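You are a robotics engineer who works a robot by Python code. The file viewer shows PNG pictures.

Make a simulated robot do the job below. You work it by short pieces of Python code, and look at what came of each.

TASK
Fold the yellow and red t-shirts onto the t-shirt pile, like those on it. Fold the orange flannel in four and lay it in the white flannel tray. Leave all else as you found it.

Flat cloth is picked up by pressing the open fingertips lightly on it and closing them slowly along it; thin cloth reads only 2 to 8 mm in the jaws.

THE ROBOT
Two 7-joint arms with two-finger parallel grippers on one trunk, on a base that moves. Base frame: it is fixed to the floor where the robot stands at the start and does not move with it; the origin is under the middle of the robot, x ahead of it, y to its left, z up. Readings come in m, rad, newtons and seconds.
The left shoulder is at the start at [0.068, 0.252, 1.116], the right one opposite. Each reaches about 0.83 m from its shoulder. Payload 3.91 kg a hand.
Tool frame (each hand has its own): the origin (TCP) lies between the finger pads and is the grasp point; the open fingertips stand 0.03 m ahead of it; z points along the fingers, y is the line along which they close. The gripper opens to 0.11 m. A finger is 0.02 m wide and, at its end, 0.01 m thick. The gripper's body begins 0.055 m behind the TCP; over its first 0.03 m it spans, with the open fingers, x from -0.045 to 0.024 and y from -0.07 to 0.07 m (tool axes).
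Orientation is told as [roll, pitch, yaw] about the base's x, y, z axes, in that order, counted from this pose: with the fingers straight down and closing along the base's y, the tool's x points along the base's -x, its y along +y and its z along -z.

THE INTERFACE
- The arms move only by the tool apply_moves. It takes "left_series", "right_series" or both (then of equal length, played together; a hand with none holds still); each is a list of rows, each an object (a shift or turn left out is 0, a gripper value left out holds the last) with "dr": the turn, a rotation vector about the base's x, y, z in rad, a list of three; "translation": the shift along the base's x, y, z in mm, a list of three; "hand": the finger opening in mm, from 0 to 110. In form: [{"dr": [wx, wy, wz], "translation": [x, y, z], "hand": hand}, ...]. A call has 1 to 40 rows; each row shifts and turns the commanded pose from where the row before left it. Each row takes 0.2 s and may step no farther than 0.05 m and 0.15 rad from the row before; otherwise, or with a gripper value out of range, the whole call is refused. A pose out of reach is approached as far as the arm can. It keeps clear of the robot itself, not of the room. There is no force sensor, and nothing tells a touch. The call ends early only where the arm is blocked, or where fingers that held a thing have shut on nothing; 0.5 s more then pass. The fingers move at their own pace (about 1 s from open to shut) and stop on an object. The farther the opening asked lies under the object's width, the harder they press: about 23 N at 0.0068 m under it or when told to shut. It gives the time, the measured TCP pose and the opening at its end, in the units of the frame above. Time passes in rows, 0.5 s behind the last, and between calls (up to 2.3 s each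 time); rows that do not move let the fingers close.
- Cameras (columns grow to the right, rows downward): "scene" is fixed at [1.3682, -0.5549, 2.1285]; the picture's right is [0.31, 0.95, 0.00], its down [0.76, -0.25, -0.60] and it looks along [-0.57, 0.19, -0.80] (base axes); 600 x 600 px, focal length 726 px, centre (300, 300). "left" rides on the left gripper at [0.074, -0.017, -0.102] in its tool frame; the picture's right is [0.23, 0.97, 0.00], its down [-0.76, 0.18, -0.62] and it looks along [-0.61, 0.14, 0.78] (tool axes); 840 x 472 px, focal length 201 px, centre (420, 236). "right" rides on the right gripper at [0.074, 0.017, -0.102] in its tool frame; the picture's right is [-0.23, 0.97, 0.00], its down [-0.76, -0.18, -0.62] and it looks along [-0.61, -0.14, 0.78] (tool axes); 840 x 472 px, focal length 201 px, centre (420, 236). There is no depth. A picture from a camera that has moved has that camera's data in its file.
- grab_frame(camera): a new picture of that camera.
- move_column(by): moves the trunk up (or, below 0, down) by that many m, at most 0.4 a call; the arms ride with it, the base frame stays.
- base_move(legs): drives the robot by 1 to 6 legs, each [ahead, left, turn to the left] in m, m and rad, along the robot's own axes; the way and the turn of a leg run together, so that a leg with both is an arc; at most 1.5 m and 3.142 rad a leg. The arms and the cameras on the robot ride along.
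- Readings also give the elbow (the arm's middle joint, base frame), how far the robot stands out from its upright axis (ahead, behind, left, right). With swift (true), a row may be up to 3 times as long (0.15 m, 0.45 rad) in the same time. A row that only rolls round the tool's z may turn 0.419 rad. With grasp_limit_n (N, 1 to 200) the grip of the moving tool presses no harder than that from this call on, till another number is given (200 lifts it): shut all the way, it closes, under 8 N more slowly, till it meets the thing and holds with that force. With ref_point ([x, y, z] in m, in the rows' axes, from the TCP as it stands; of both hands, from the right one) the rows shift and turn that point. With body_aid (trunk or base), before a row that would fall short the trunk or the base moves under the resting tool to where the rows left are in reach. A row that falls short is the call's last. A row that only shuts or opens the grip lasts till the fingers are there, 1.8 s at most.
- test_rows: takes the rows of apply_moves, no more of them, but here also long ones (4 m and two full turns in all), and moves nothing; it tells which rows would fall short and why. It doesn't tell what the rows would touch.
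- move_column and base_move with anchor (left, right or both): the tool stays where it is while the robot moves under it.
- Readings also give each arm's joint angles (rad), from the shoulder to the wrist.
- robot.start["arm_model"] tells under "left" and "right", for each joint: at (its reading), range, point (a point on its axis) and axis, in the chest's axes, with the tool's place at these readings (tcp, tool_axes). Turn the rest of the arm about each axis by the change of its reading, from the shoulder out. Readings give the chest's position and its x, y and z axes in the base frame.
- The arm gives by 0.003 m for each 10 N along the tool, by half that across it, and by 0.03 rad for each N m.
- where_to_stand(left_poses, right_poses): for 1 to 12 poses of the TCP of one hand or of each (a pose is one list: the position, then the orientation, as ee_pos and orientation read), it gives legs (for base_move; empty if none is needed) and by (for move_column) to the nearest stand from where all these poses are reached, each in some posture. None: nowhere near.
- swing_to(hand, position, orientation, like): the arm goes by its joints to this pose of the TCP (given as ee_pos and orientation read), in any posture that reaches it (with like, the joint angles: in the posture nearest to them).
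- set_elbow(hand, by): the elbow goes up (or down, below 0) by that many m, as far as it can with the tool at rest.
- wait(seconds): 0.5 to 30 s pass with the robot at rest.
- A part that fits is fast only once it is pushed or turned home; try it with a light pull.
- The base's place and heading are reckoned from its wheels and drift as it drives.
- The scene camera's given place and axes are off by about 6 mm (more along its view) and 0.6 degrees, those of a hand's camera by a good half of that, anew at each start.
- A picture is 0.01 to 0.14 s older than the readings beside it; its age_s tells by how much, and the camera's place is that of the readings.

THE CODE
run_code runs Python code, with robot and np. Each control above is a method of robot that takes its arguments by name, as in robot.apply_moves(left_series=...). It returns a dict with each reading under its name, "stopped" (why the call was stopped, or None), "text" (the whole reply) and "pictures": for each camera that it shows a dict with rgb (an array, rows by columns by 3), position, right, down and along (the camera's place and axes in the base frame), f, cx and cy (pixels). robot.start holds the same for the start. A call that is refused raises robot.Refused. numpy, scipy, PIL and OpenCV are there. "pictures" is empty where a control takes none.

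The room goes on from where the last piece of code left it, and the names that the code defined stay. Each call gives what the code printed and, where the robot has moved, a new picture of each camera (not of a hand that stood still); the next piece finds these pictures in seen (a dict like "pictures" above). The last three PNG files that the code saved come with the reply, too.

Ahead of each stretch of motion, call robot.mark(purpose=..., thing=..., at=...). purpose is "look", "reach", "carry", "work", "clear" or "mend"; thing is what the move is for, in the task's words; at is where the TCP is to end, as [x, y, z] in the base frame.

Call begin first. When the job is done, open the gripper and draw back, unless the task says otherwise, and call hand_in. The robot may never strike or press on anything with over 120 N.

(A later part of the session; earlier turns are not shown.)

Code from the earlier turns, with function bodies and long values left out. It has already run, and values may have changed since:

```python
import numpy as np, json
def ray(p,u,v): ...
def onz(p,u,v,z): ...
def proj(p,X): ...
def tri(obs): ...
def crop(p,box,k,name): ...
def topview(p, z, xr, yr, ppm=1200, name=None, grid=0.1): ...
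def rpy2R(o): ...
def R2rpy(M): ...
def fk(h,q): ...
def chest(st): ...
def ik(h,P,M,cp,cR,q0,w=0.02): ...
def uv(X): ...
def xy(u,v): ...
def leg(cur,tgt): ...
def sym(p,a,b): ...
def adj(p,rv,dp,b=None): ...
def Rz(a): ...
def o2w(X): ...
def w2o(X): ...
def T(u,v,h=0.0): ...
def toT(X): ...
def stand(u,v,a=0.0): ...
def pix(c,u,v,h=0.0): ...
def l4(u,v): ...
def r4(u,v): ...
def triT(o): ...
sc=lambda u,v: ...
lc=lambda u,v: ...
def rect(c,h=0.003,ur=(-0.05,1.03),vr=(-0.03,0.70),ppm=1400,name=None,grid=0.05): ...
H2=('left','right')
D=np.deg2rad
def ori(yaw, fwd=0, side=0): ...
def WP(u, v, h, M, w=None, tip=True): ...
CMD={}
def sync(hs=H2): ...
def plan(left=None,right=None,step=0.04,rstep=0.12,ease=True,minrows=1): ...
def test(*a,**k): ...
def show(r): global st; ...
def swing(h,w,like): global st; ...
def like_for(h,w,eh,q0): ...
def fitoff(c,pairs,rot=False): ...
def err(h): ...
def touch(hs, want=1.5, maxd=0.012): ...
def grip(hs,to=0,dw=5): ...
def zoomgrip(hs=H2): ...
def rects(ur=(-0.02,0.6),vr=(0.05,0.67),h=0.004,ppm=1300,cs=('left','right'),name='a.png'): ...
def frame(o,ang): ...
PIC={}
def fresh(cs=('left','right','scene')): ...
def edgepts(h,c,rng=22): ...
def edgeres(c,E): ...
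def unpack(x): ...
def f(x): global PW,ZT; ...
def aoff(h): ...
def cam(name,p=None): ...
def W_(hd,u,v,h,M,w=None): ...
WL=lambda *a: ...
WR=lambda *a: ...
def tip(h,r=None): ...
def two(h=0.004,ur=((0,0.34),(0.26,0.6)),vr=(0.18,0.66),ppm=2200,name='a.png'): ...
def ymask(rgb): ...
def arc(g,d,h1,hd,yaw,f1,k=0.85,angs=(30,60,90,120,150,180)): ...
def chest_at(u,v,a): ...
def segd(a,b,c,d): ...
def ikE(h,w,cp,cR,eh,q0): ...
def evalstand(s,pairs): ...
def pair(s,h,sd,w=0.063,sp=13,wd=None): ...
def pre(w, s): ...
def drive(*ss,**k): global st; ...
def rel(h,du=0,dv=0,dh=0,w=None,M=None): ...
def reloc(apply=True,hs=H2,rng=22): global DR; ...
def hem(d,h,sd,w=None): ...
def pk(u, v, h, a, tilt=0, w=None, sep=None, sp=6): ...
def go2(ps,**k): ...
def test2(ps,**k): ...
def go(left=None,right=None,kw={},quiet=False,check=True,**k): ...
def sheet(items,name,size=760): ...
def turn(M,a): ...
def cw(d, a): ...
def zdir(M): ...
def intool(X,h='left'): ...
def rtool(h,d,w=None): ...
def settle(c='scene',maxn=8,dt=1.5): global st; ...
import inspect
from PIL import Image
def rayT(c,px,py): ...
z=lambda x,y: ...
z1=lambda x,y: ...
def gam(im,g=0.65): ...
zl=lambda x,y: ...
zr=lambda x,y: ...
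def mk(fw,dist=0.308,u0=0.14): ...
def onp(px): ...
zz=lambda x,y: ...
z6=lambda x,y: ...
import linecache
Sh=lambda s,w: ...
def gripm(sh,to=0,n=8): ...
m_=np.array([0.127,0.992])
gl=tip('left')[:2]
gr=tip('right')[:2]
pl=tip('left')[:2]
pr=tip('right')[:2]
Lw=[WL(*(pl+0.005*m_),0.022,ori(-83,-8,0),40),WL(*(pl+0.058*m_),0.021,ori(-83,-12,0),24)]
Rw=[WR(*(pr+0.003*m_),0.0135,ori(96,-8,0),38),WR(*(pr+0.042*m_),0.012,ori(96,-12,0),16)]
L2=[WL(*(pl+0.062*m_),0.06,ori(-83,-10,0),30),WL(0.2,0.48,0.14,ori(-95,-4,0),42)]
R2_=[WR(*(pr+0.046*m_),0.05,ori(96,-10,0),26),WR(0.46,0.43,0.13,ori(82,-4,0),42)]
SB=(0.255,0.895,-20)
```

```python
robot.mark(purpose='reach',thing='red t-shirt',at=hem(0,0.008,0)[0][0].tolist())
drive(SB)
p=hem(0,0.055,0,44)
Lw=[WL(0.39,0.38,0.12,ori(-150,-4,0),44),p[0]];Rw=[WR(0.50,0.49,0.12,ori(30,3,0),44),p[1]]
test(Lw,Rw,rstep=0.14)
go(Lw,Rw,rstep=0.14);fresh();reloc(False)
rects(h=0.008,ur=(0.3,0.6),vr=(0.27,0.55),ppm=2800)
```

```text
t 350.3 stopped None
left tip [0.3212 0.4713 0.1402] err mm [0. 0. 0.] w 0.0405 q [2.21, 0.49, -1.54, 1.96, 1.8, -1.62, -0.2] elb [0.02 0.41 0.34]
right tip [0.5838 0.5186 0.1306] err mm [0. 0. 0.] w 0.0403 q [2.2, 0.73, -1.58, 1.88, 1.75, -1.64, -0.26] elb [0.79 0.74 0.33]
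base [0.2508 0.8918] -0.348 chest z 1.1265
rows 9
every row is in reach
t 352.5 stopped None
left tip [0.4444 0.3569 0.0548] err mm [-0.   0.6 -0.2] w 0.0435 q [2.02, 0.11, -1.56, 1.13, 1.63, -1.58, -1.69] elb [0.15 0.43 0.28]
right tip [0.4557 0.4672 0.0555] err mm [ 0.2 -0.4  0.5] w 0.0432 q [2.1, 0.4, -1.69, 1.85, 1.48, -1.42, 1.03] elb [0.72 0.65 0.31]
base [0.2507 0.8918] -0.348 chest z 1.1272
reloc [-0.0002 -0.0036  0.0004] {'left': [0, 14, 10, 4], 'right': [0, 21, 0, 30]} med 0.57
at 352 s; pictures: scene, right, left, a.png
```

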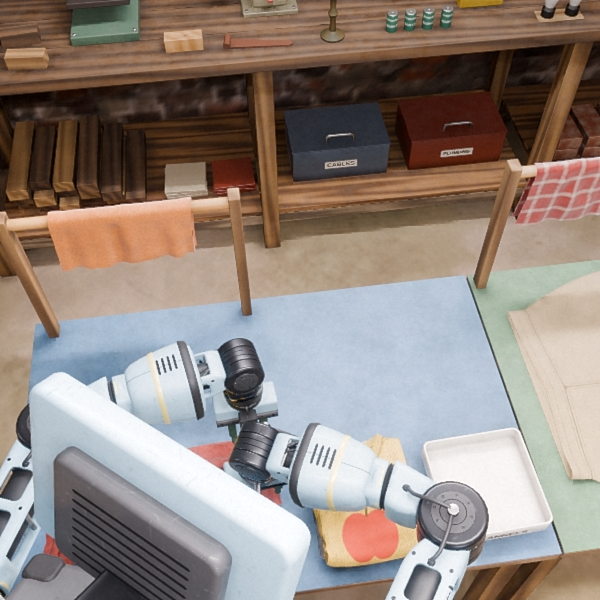

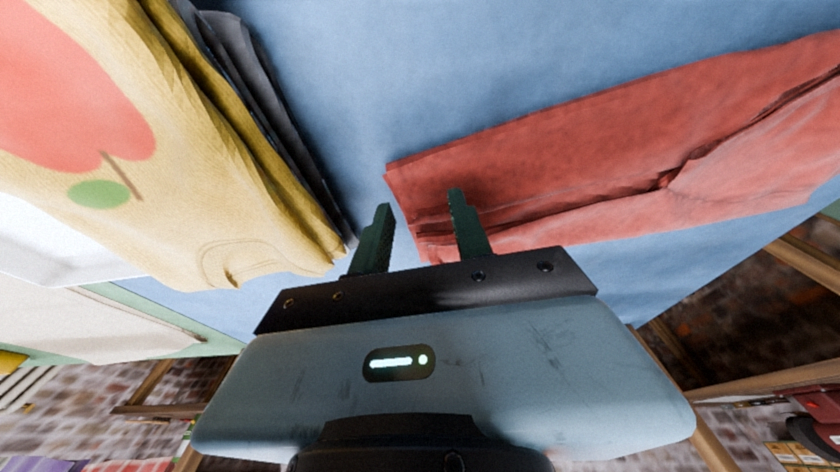

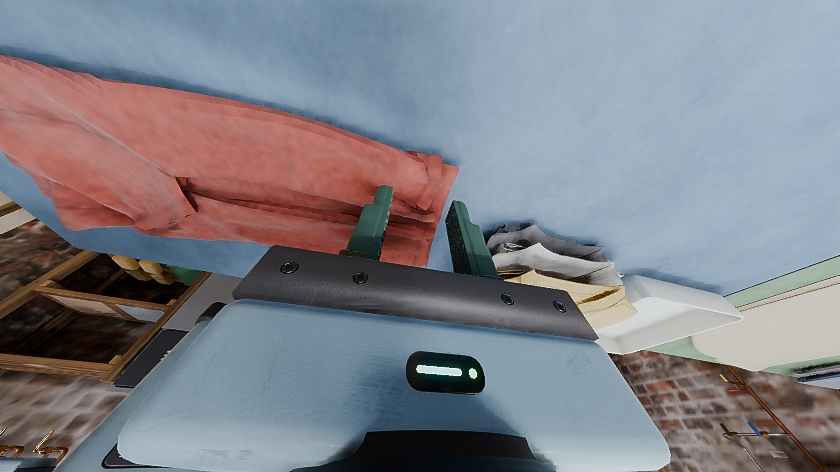

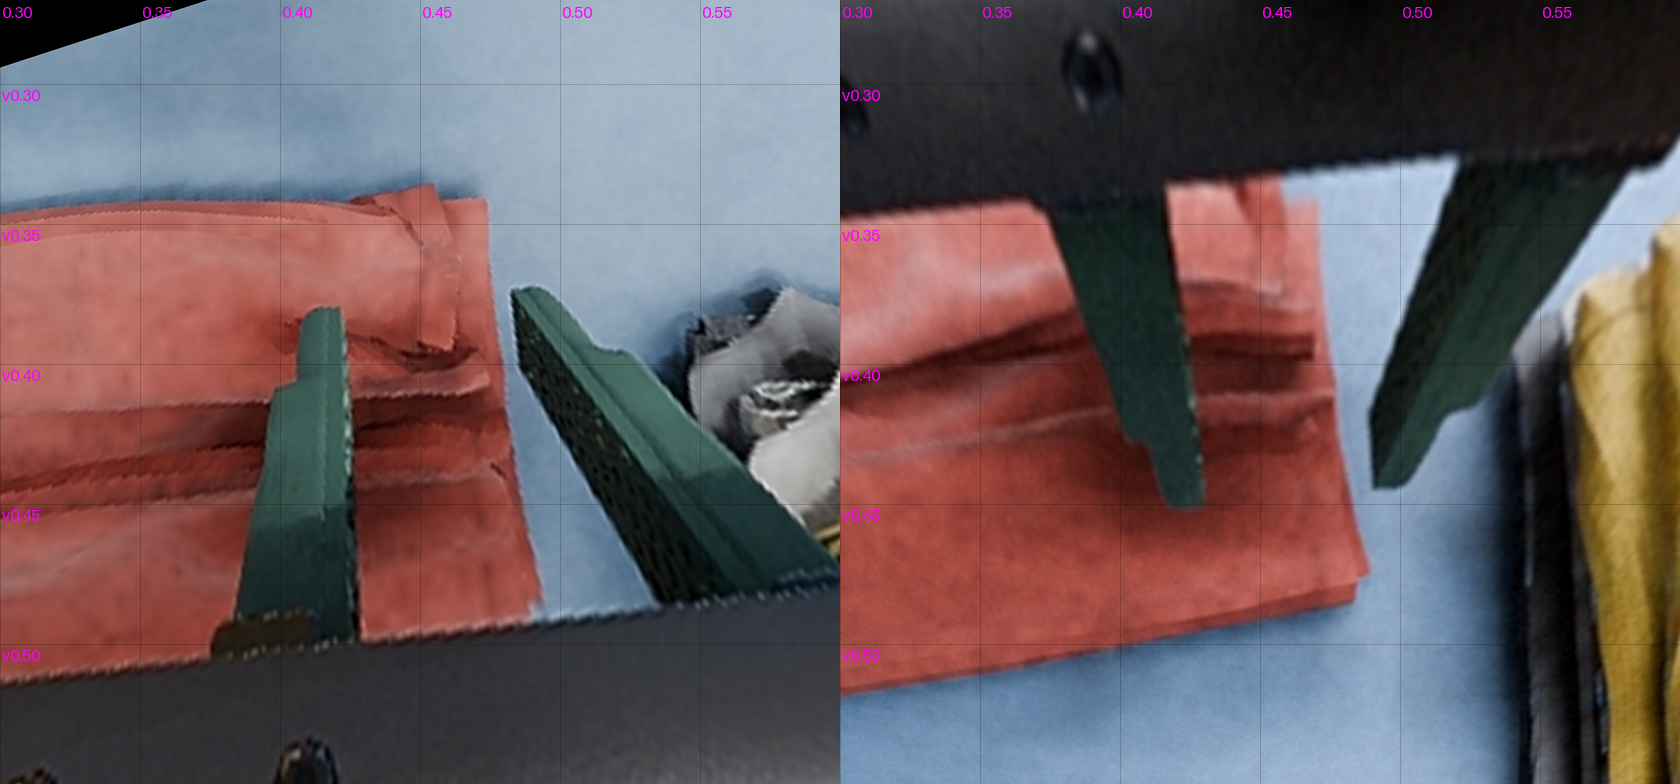

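```python
G0={'left':np.array([0.447,0.360]),'right':np.array([0.458,0.464])}
p=hem(0,0.03,0,44);q=hem(0,0.007,0,44)
go([p[0],q[0]],[p[1],q[1]],step=0.02)
touch(H2,want=1.9,maxd=0.009)
robot.mark(purpose='work',thing='red t-shirt',at=CMD['left'][0].tolist())
grip(H2);zoomgrip()
```

```text
t 353.8 stopped None
left tip [0.4465 0.3599 0.0076] err mm [-0.2 -0.3  0.6] w 0.0435 q [1.95, 0.09, -1.61, 1.1, 1.59, -1.5, -1.7] elb [0.15 0.43 0.26]
right tip [0.4582 0.4643 0.0072] err mm [0.4 0.1 0.2] w 0.0432 q [2.02, 0.39, -1.74, 1.82, 1.39, -1.35, 1.02] elb [0.71 0.65 0.28]
base [0.2507 0.8918] -0.348 chest z 1.1273
[('left', np.float64(0.0074), array([-0.1, -0.3,  2. ])), ('right', np.float64(0.0059), array([ 0.8, -0.1,  1.9]))]
t 362.5 stopped None
left tip [0.4469 0.3602 0.0076] err mm [ 0.3 -0.2  2.2] w 0.0067 q [1.95, 0.1, -1.6, 1.11, 1.58, -1.5, -1.69] elb [0.15 0.43 0.26]
right tip [0.4575 0.4642 0.0069] err mm [ 0.1 -0.4  2.9] w 0.0078 q [2.02, 0.39, -1.73, 1.81, 1.39, -1.35, 1.01] elb [0.71 0.65 0.28]
base [0.2507 0.8918] -0.348 chest z 1.1273
at 363 s; pictures: scene, right, left, g.png
```

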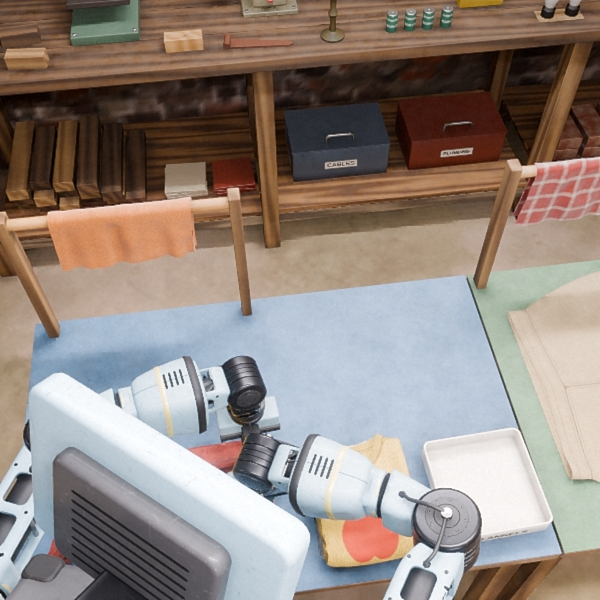

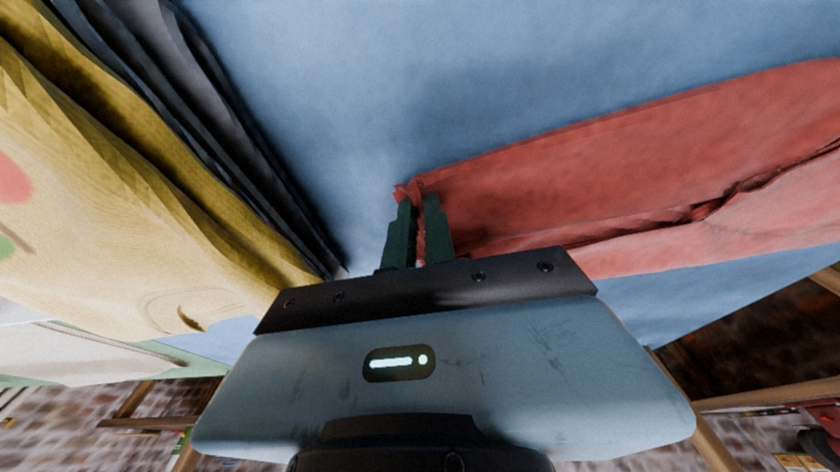

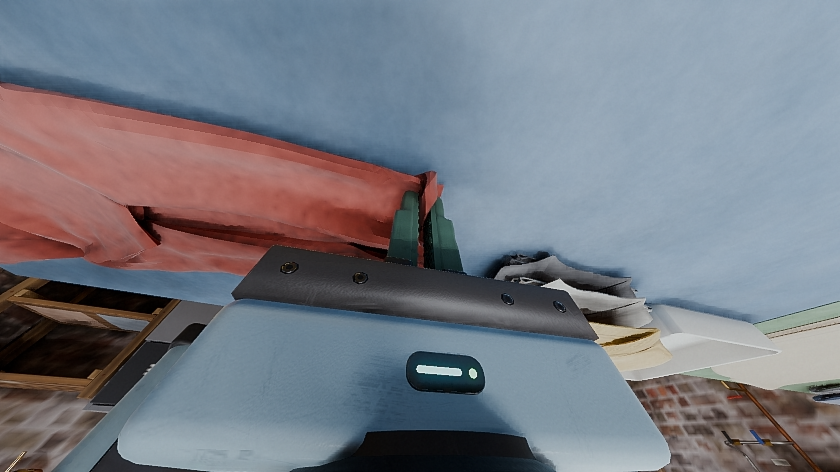

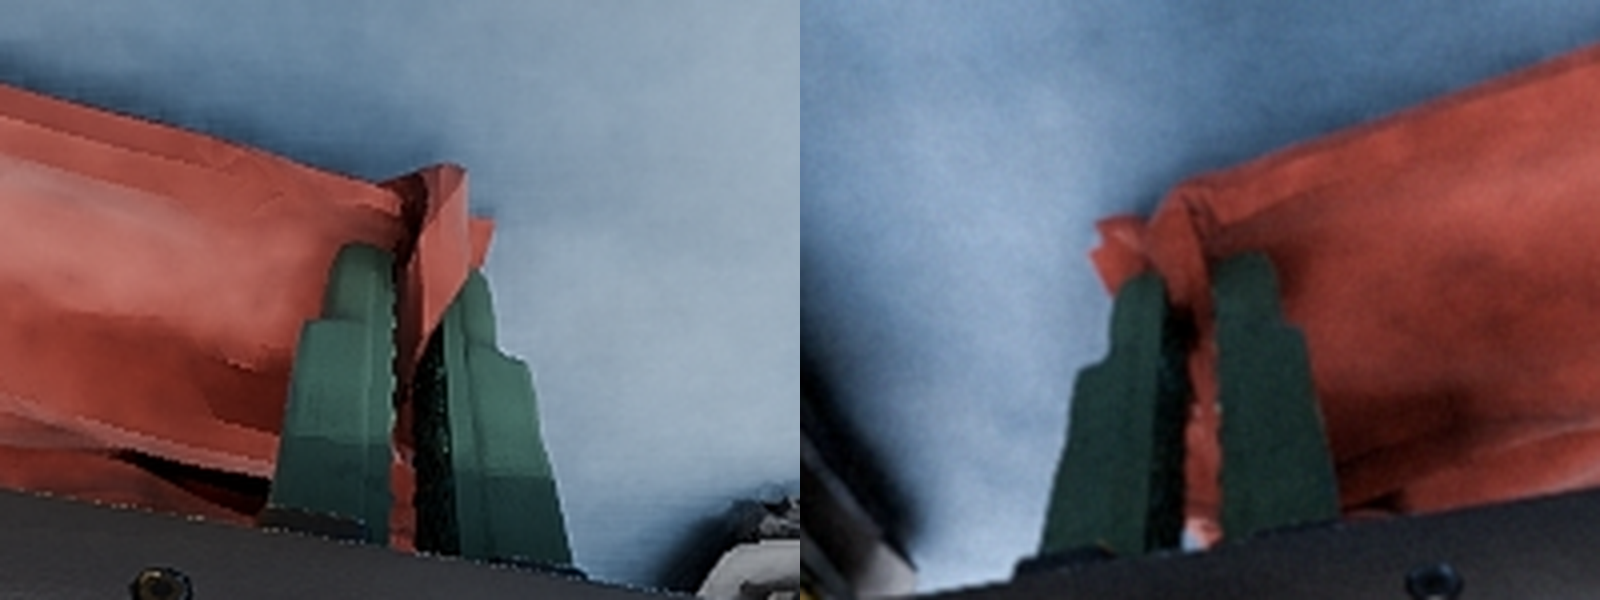

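```python
ps=[hem(0.003,0.05,-3),hem(0.015,0.14,-10),hem(0.025,0.225,-16)]
robot.mark(purpose='work',thing='red t-shirt',at=ps[-1][0][0].tolist())
go2(ps,step=0.028);fresh();rects(h=0.008,ur=(0.05,0.62),vr=(0.22,0.62),ppm=1500)
```

```text
t 364.8 stopped None
left tip [0.4714 0.3573 0.226 ] err mm [ 0.3 -0.4  1. ] w 0.0046 q [2.22, 0.18, -1.36, 1.18, 1.77, -1.59, -1.65] elb [0.12 0.42 0.35]
right tip [0.4833 0.4609 0.2255] err mm [0.  0.6 0.5] w 0.0069 q [2.48, 0.29, -1.65, 1.71, 1.74, -1.75, 0.95] elb [0.68 0.66 0.43]
base [0.2507 0.8918] -0.348 chest z 1.1265
at 365 s; pictures: scene, right, left, a.png
```

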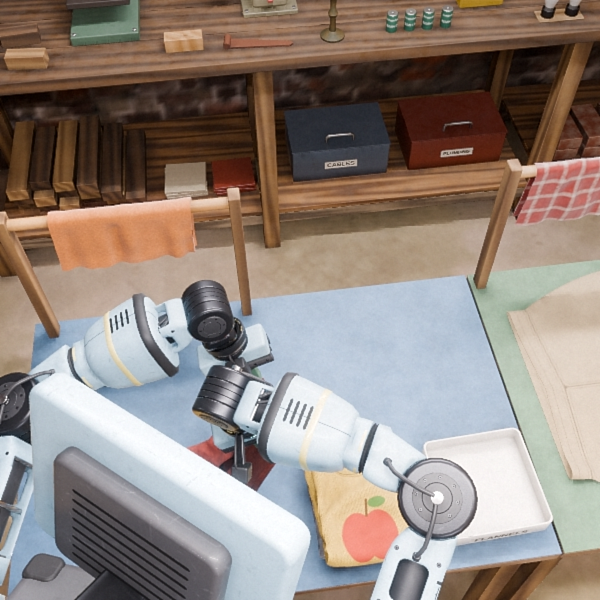

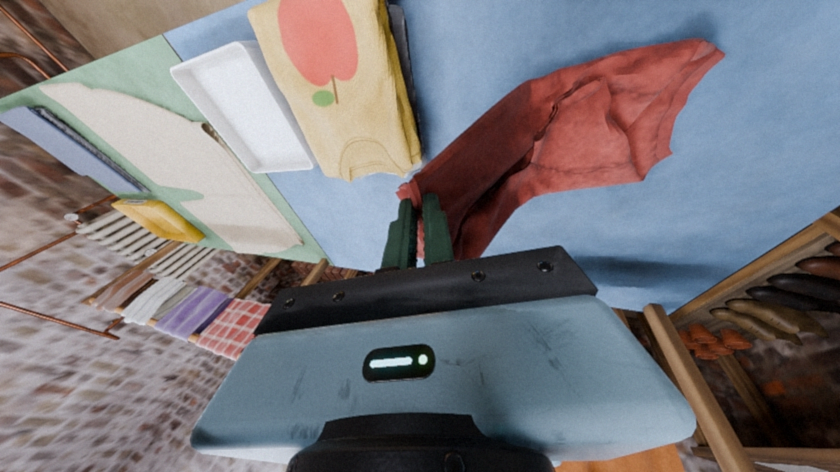

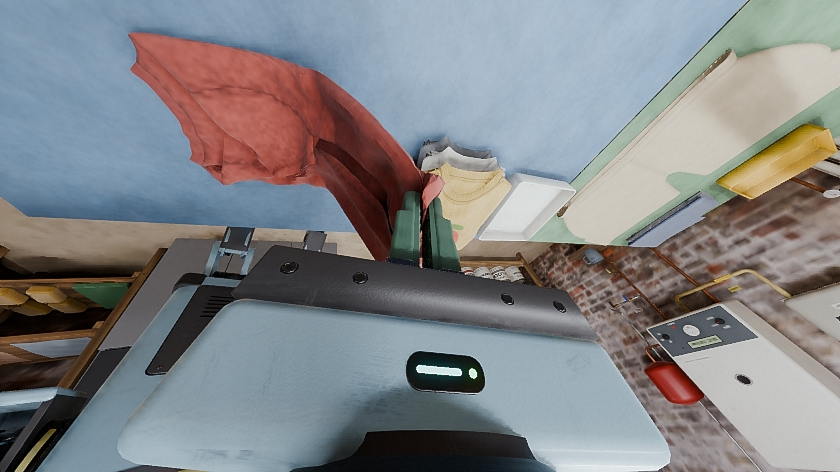

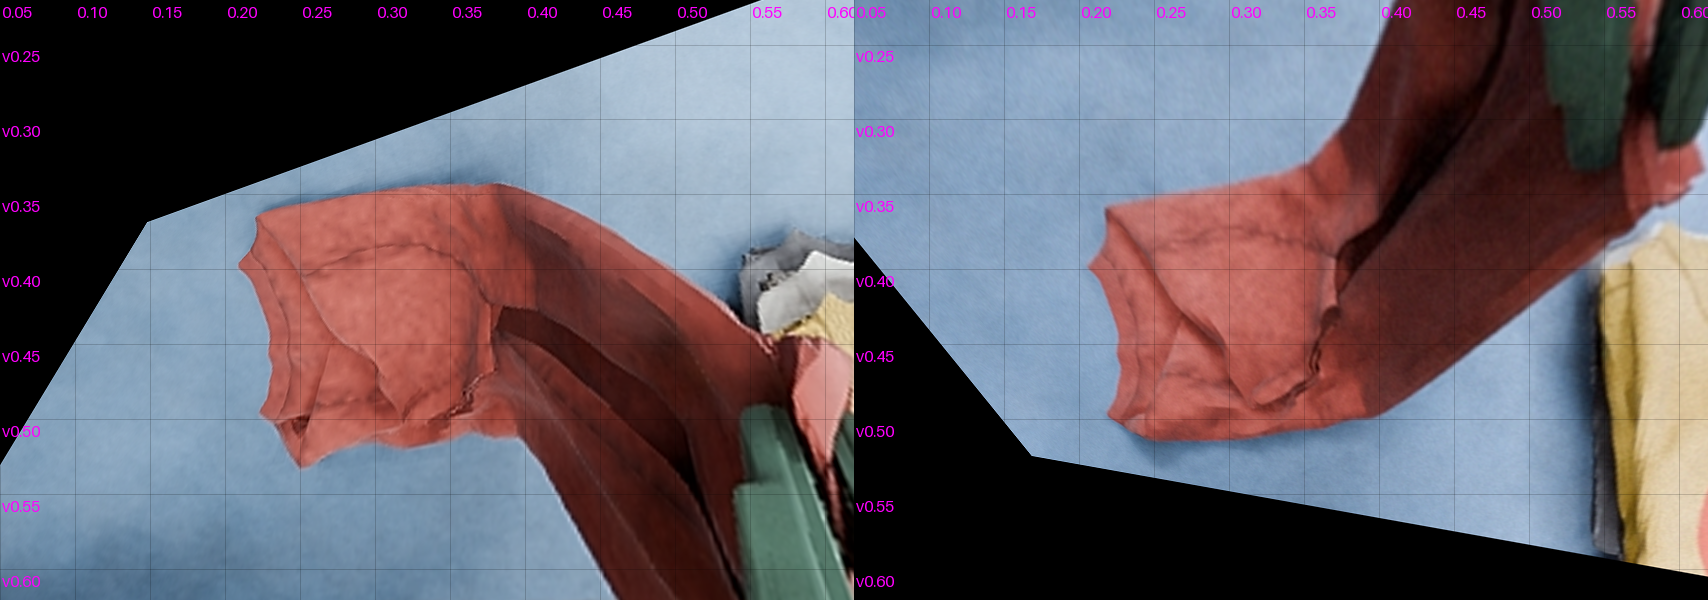

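```python
zoomgrip()
ps=[hem(0.036,0.188,-21),hem(0.038,0.143,-25),hem(-0.027,0.143,-22),hem(-0.107,0.12,-18),hem(-0.162,0.073,-15)]
test2(ps+[hem(-0.175,0.05,-15),hem(-0.18,0.024,-15)],step=0.025)
robot.mark(purpose='work',thing='red t-shirt',at=hem(-0.18,0.024,-15)[0][0].tolist())
go2(ps,step=0.025);fresh();rects(h=0.008,ur=(0.12,0.56),vr=(0.26,0.6),ppm=1900)
```

```text
rows 16
every row is in reach
t 368.4 stopped None
left tip [0.2852 0.3799 0.0727] err mm [ 0.1 -1.1 -0.3] w 0.0046 q [1.93, 0.79, -1.44, 1.89, 1.63, -1.39, -1.62] elb [-0.08  0.43  0.27]
right tip [0.2968 0.4837 0.0736] err mm [-0.1 -0.3  0.6] w 0.0069 q [2.24, -0.2, -1.76, 1.58, 1.6, -1.58, 1.32] elb [0.53 0.59 0.35]
base [0.2507 0.8918] -0.348 chest z 1.1265
at 368 s; pictures: scene, right, left, g.png, a.png
```

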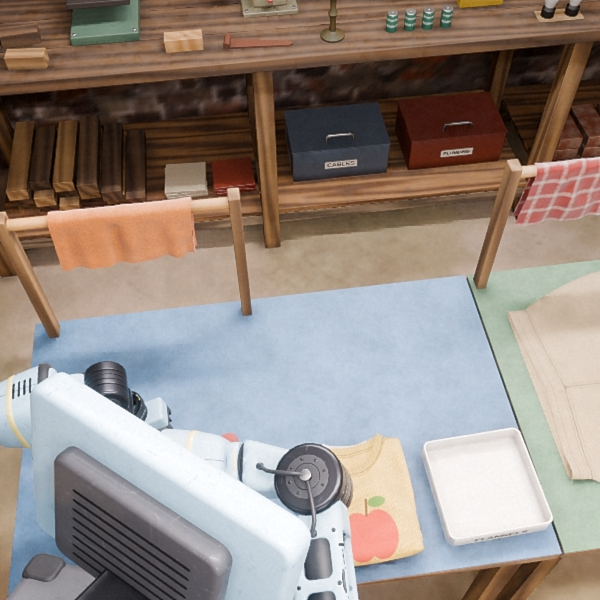

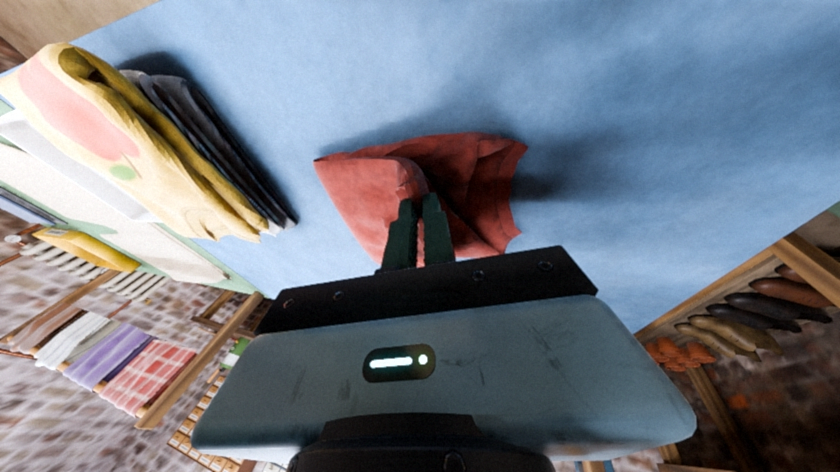

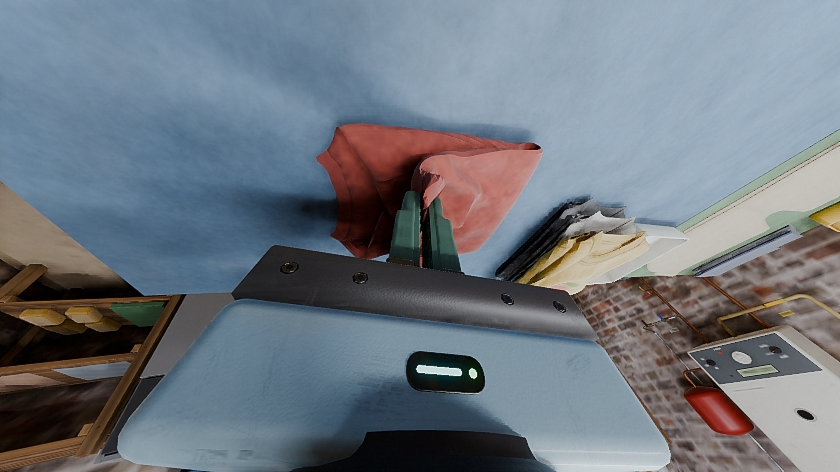

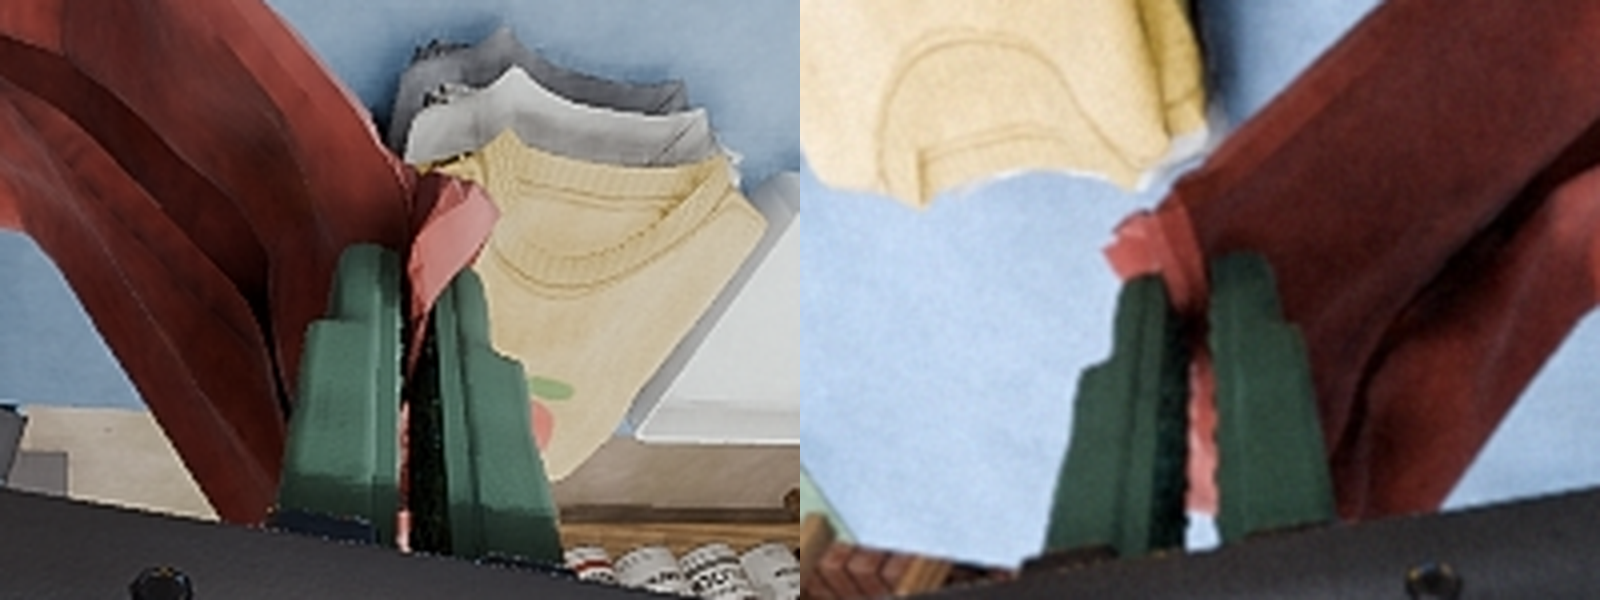

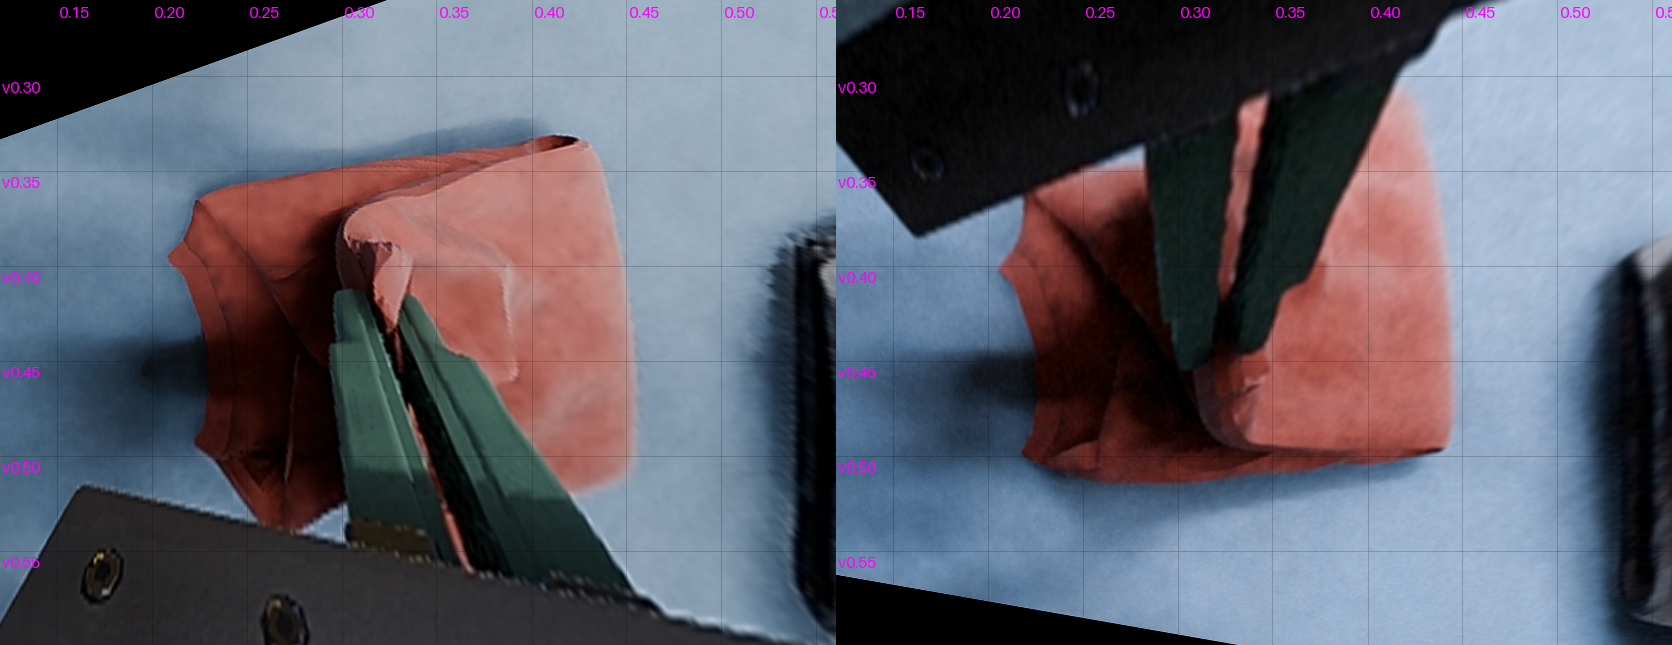

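```python
go2([hem(-0.173,0.05,-15),hem(-0.177,0.024,-15)],step=0.02)
robot.mark(purpose='clear',thing='red t-shirt',at=hem(-0.225,0.04,0)[0][0].tolist())
go2([hem(-0.177,0.026,-13,44)],minrows=4,quiet=True)
ps=[hem(-0.204,0.027,-5,44),hem(-0.224,0.036,2,44),hem(-0.205,0.08,0,44),hem(-0.05,0.11,4,48)]
test2(ps,step=0.025)
robot.mark(purpose='reach',thing='red t-shirt',at=ps[-1][0][0].tolist())
go2(ps,step=0.028);fresh();rects(h=0.015,ur=(0.15,0.55),vr=(0.26,0.6),ppm=2100)
```

```text
t 369.8 stopped None
left tip [0.2713 0.3814 0.0248] err mm [-0.1 -0.2  0.8] w 0.0046 q [1.87, 0.83, -1.5, 1.9, 1.56, -1.3, -1.65] elb [-0.09  0.44  0.25]
right tip [0.2826 0.4854 0.0245] err mm [-0.1  0.4  0.5] w 0.0069 q [2.11, -0.24, -1.8, 1.53, 1.48, -1.58, 1.34] elb [0.52 0.58 0.3 ]
base [0.2507 0.8918] -0.348 chest z 1.1264
rows 12
every row is in reach
t 374.0 stopped None
left tip [0.3972 0.3658 0.1102] err mm [-0.4 -0.   0.1] w 0.0474 q [2.1, 0.22, -1.52, 1.31, 1.68, -1.72, -1.61] elb [0.11 0.42 0.31]
right tip [0.4083 0.4706 0.1102] err mm [ 0.7 -0.2  0.2] w 0.0476 q [2.14, 0.33, -1.56, 1.85, 1.57, -1.47, 1.08] elb [0.7  0.64 0.32]
base [0.2507 0.8918] -0.348 chest z 1.127
at 374 s; pictures: scene, right, left, a.png
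```

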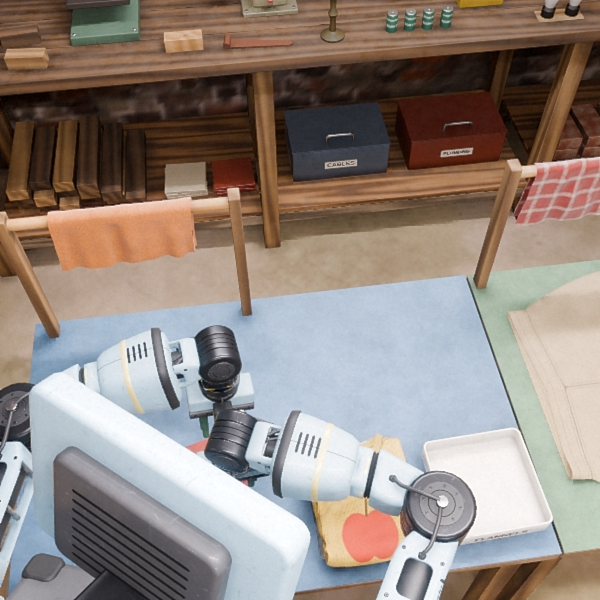

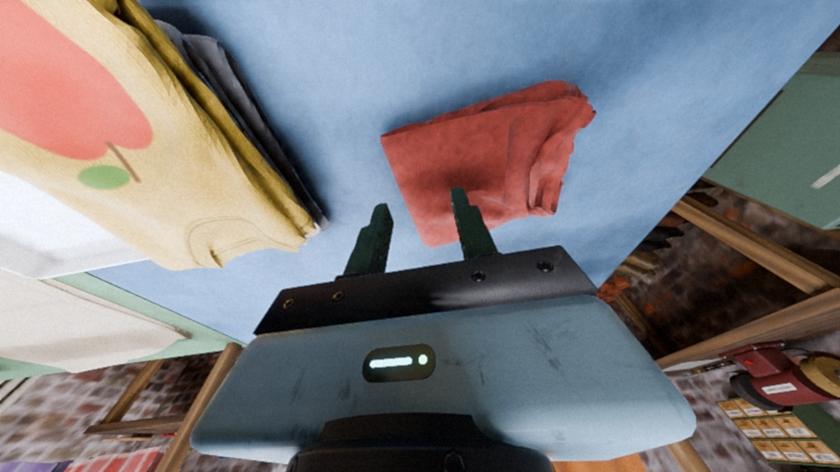

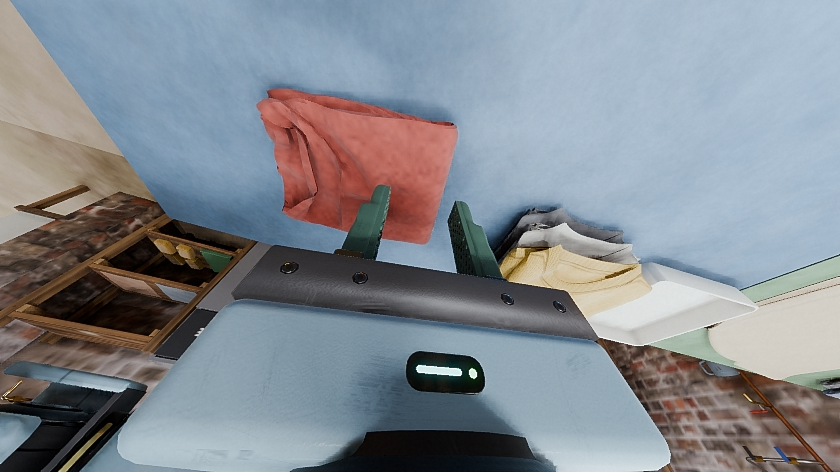

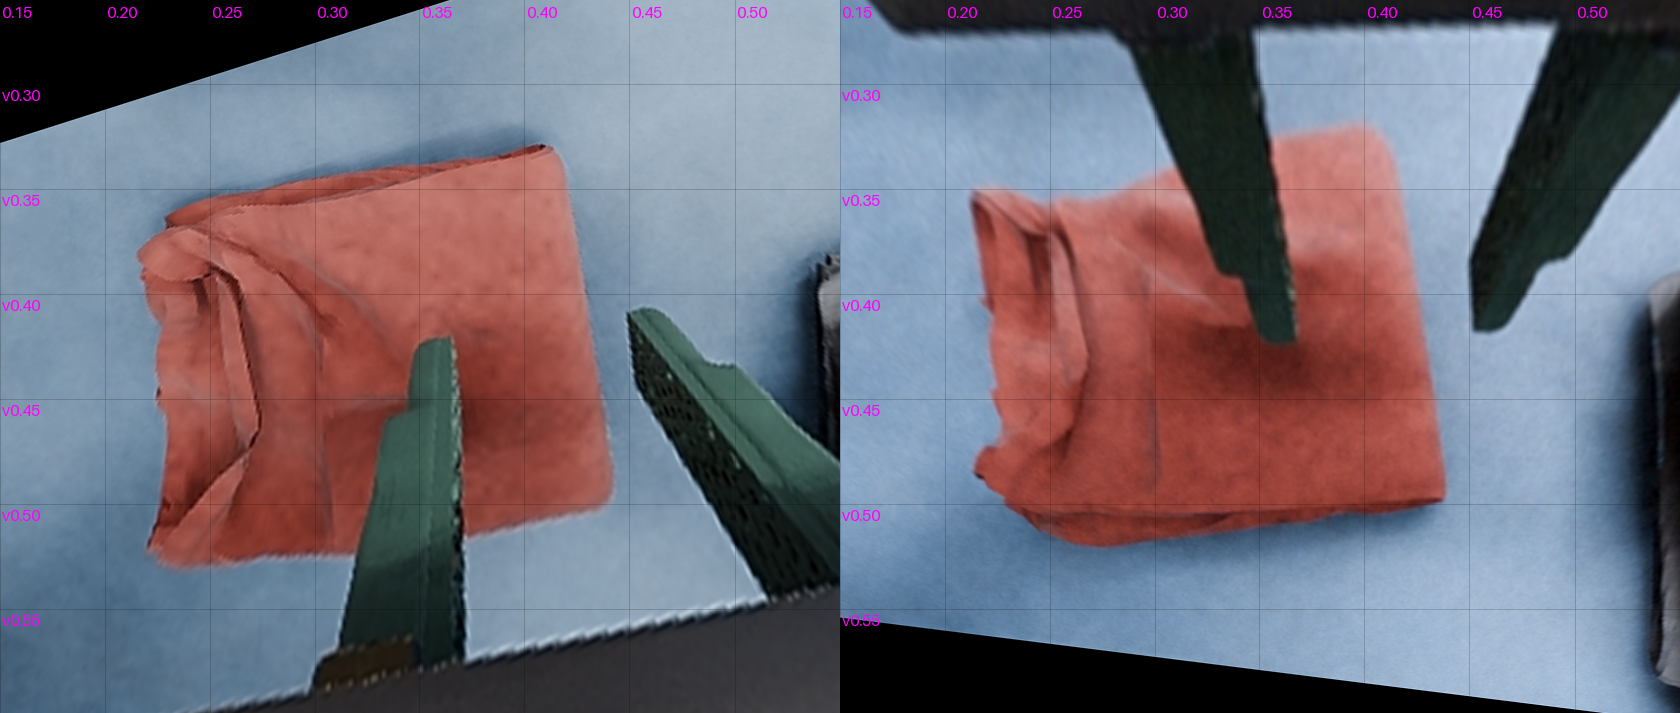

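```python
gam(Image.fromarray(PIC['left']['rgb']).crop((245,75,470,255)).resize((1350,1080),Image.LANCZOS),0.85).save('a.png');crop(PIC['right'],(375,70,605,255),6,'b.png')
```

```text
at 374 s; pictures: a.png, b.png
```

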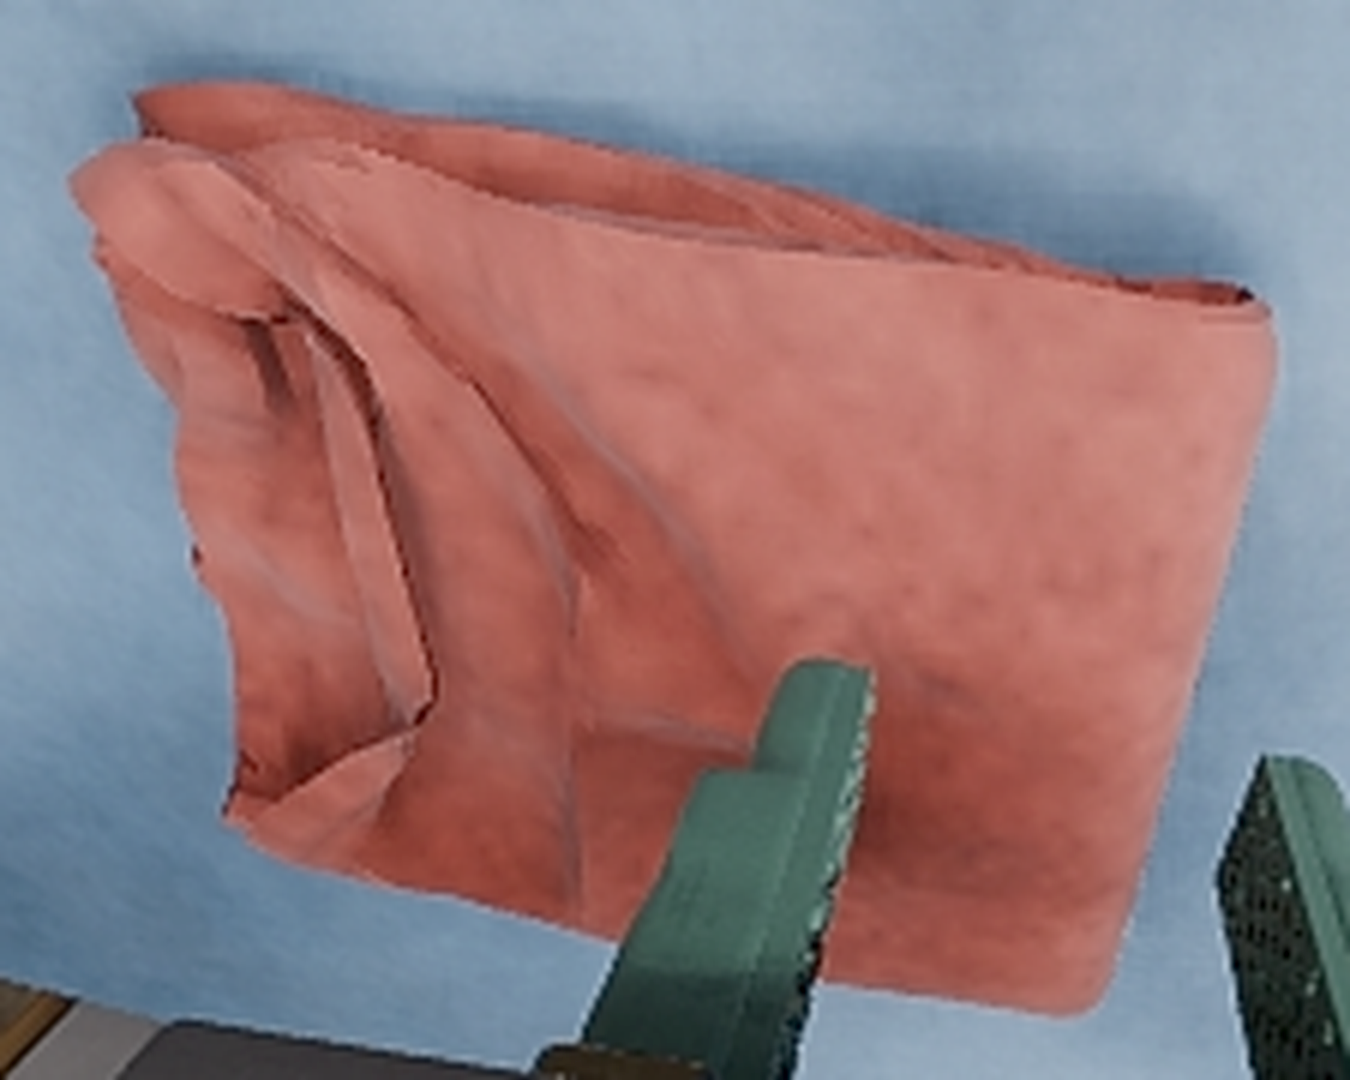

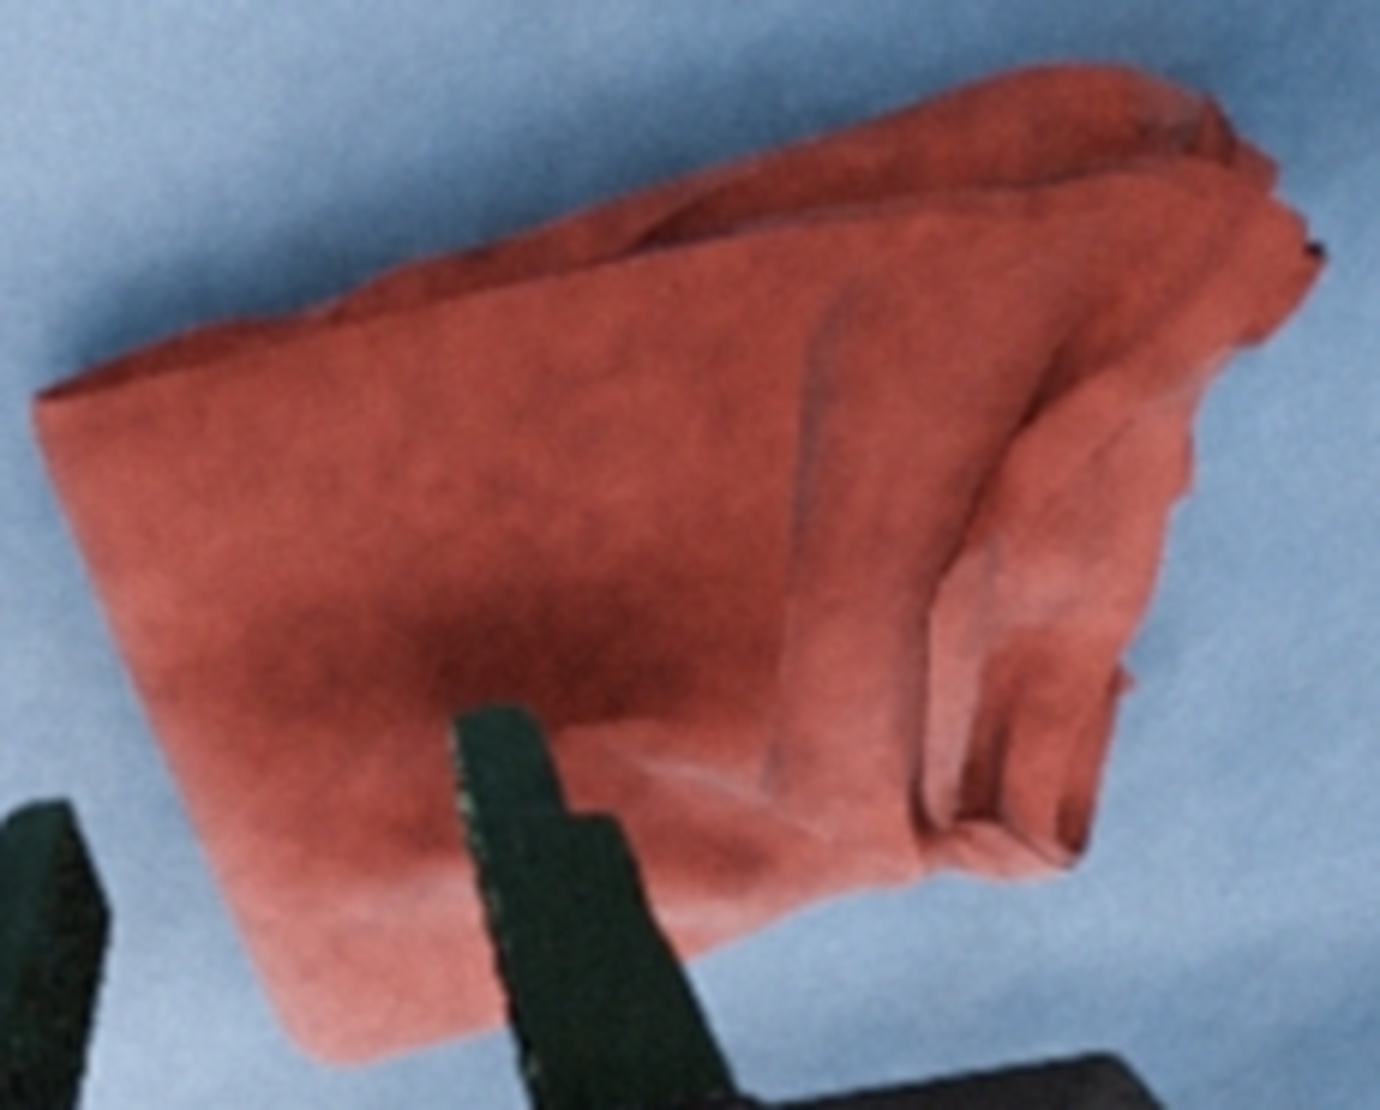

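```python
cl,cr=cam('left'),cam('right')
fa=lambda u,v:(cl,245+u/6,75+v/6);fb=lambda u,v:(cr,375+u/6,70+v/6)
for nm,p,q in[('hem far',fa(70,180),fb(1075,862)),('hem near',fa(225,815),fb(1322,255)),('turn apex',fa(432,690),fb(935,590)),('turn far',fa(290,315),fb(945,822)),('hem mid',fa(195,555),fb(1190,485)),('collar far',fa(98,258),fb(1135,682)),('ridge',fa(578,580),fb(775,780)),('fold far',fa(1265,315),fb(320,1058)),('fold near',fa(1095,1005),fb(38,408))]:
    X,e=triT([p,q]);print(nm,X.round(3),np.round(e,4))
```

```text
hem far [0.23  0.371 0.034] [0.0002 0.0002]
hem near [0.237 0.495 0.039] [0.001 0.001]
turn apex [0.282 0.446 0.035] [0.0009 0.0009]
turn far [0.259 0.383 0.028] [0.0007 0.0007]
hem mid [0.224 0.448 0.014] [0.0011 0.0011]
collar far [0.209 0.397 0.005] [0.0006 0.0006]
ridge [0.308 0.41  0.037] [0.0027 0.0027]
fold far [0.409 0.33  0.021] [0.0028 0.0028]
fold near [0.439 0.496 0.013] [0.0022 0.0022]
at 374 s; pictures: none, as the robot has not moved
```

```python
Yp=frame((0.428,0.414),7.3);print(Yp(0,0),Yp(-0.1,0),Yp(0,0.06))
Ms=ori(-173,0,-8)
oL=ori(-173,-6,12);oR=ori(7,6,12)
gl=Yp(-0.017,-0.058);gr=Yp(-0.016,0.058)
Lw=[WL(*Yp(-0.075,-0.012),0.06,Ms,20),WL(*Yp(-0.10,0.0),0.024,Ms),WL(*Yp(-0.14,0.0),0.021,Ms),WL(*Yp(-0.19,0.0),0.02,Ms),WL(*Yp(-0.205,-0.005),0.035,Ms),WL(*Yp(-0.16,-0.03),0.085,ori(-173,-4,0),36),WL(*gl,0.07,oL,48)]
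Rw=[WR(*Yp(0.0,0.075),0.11,oR,48)]*6+[WR(*gr,0.07,oR,48)]
test(Lw,Rw,step=0.028)
robot.mark(purpose='mend',thing='red t-shirt',at=T(*Yp(-0.2,0),0.05).tolist())
go(Lw,Rw,step=0.028);fresh();rects(h=0.02,ur=(0.15,0.55),vr=(0.26,0.6),ppm=2100)
```

```text
(np.float64(0.428), np.float64(0.414)) (np.float64(0.32881055574099705), np.float64(0.42670646086013503)) (np.float64(0.43562387651608103), np.float64(0.4735136665554018))
rows 19
every row is in reach
t 378.4 stopped None
left tip [0.4042 0.3586 0.0701] err mm [-0.   0.5  0.1] w 0.0483 q [2.06, 0.1, -1.61, 1.12, 1.65, -1.76, -1.64] elb [0.15 0.43 0.3 ]
right tip [0.4192 0.4735 0.0704] err mm [-0.1 -0.4  0.4] w 0.0476 q [2.03, 0.44, -1.57, 1.88, 1.53, -1.34, 0.97] elb [0.73 0.66 0.29]
base [0.2507 0.8918] -0.348 chest z 1.1268
at 378 s; pictures: scene, right, left, a.png
```

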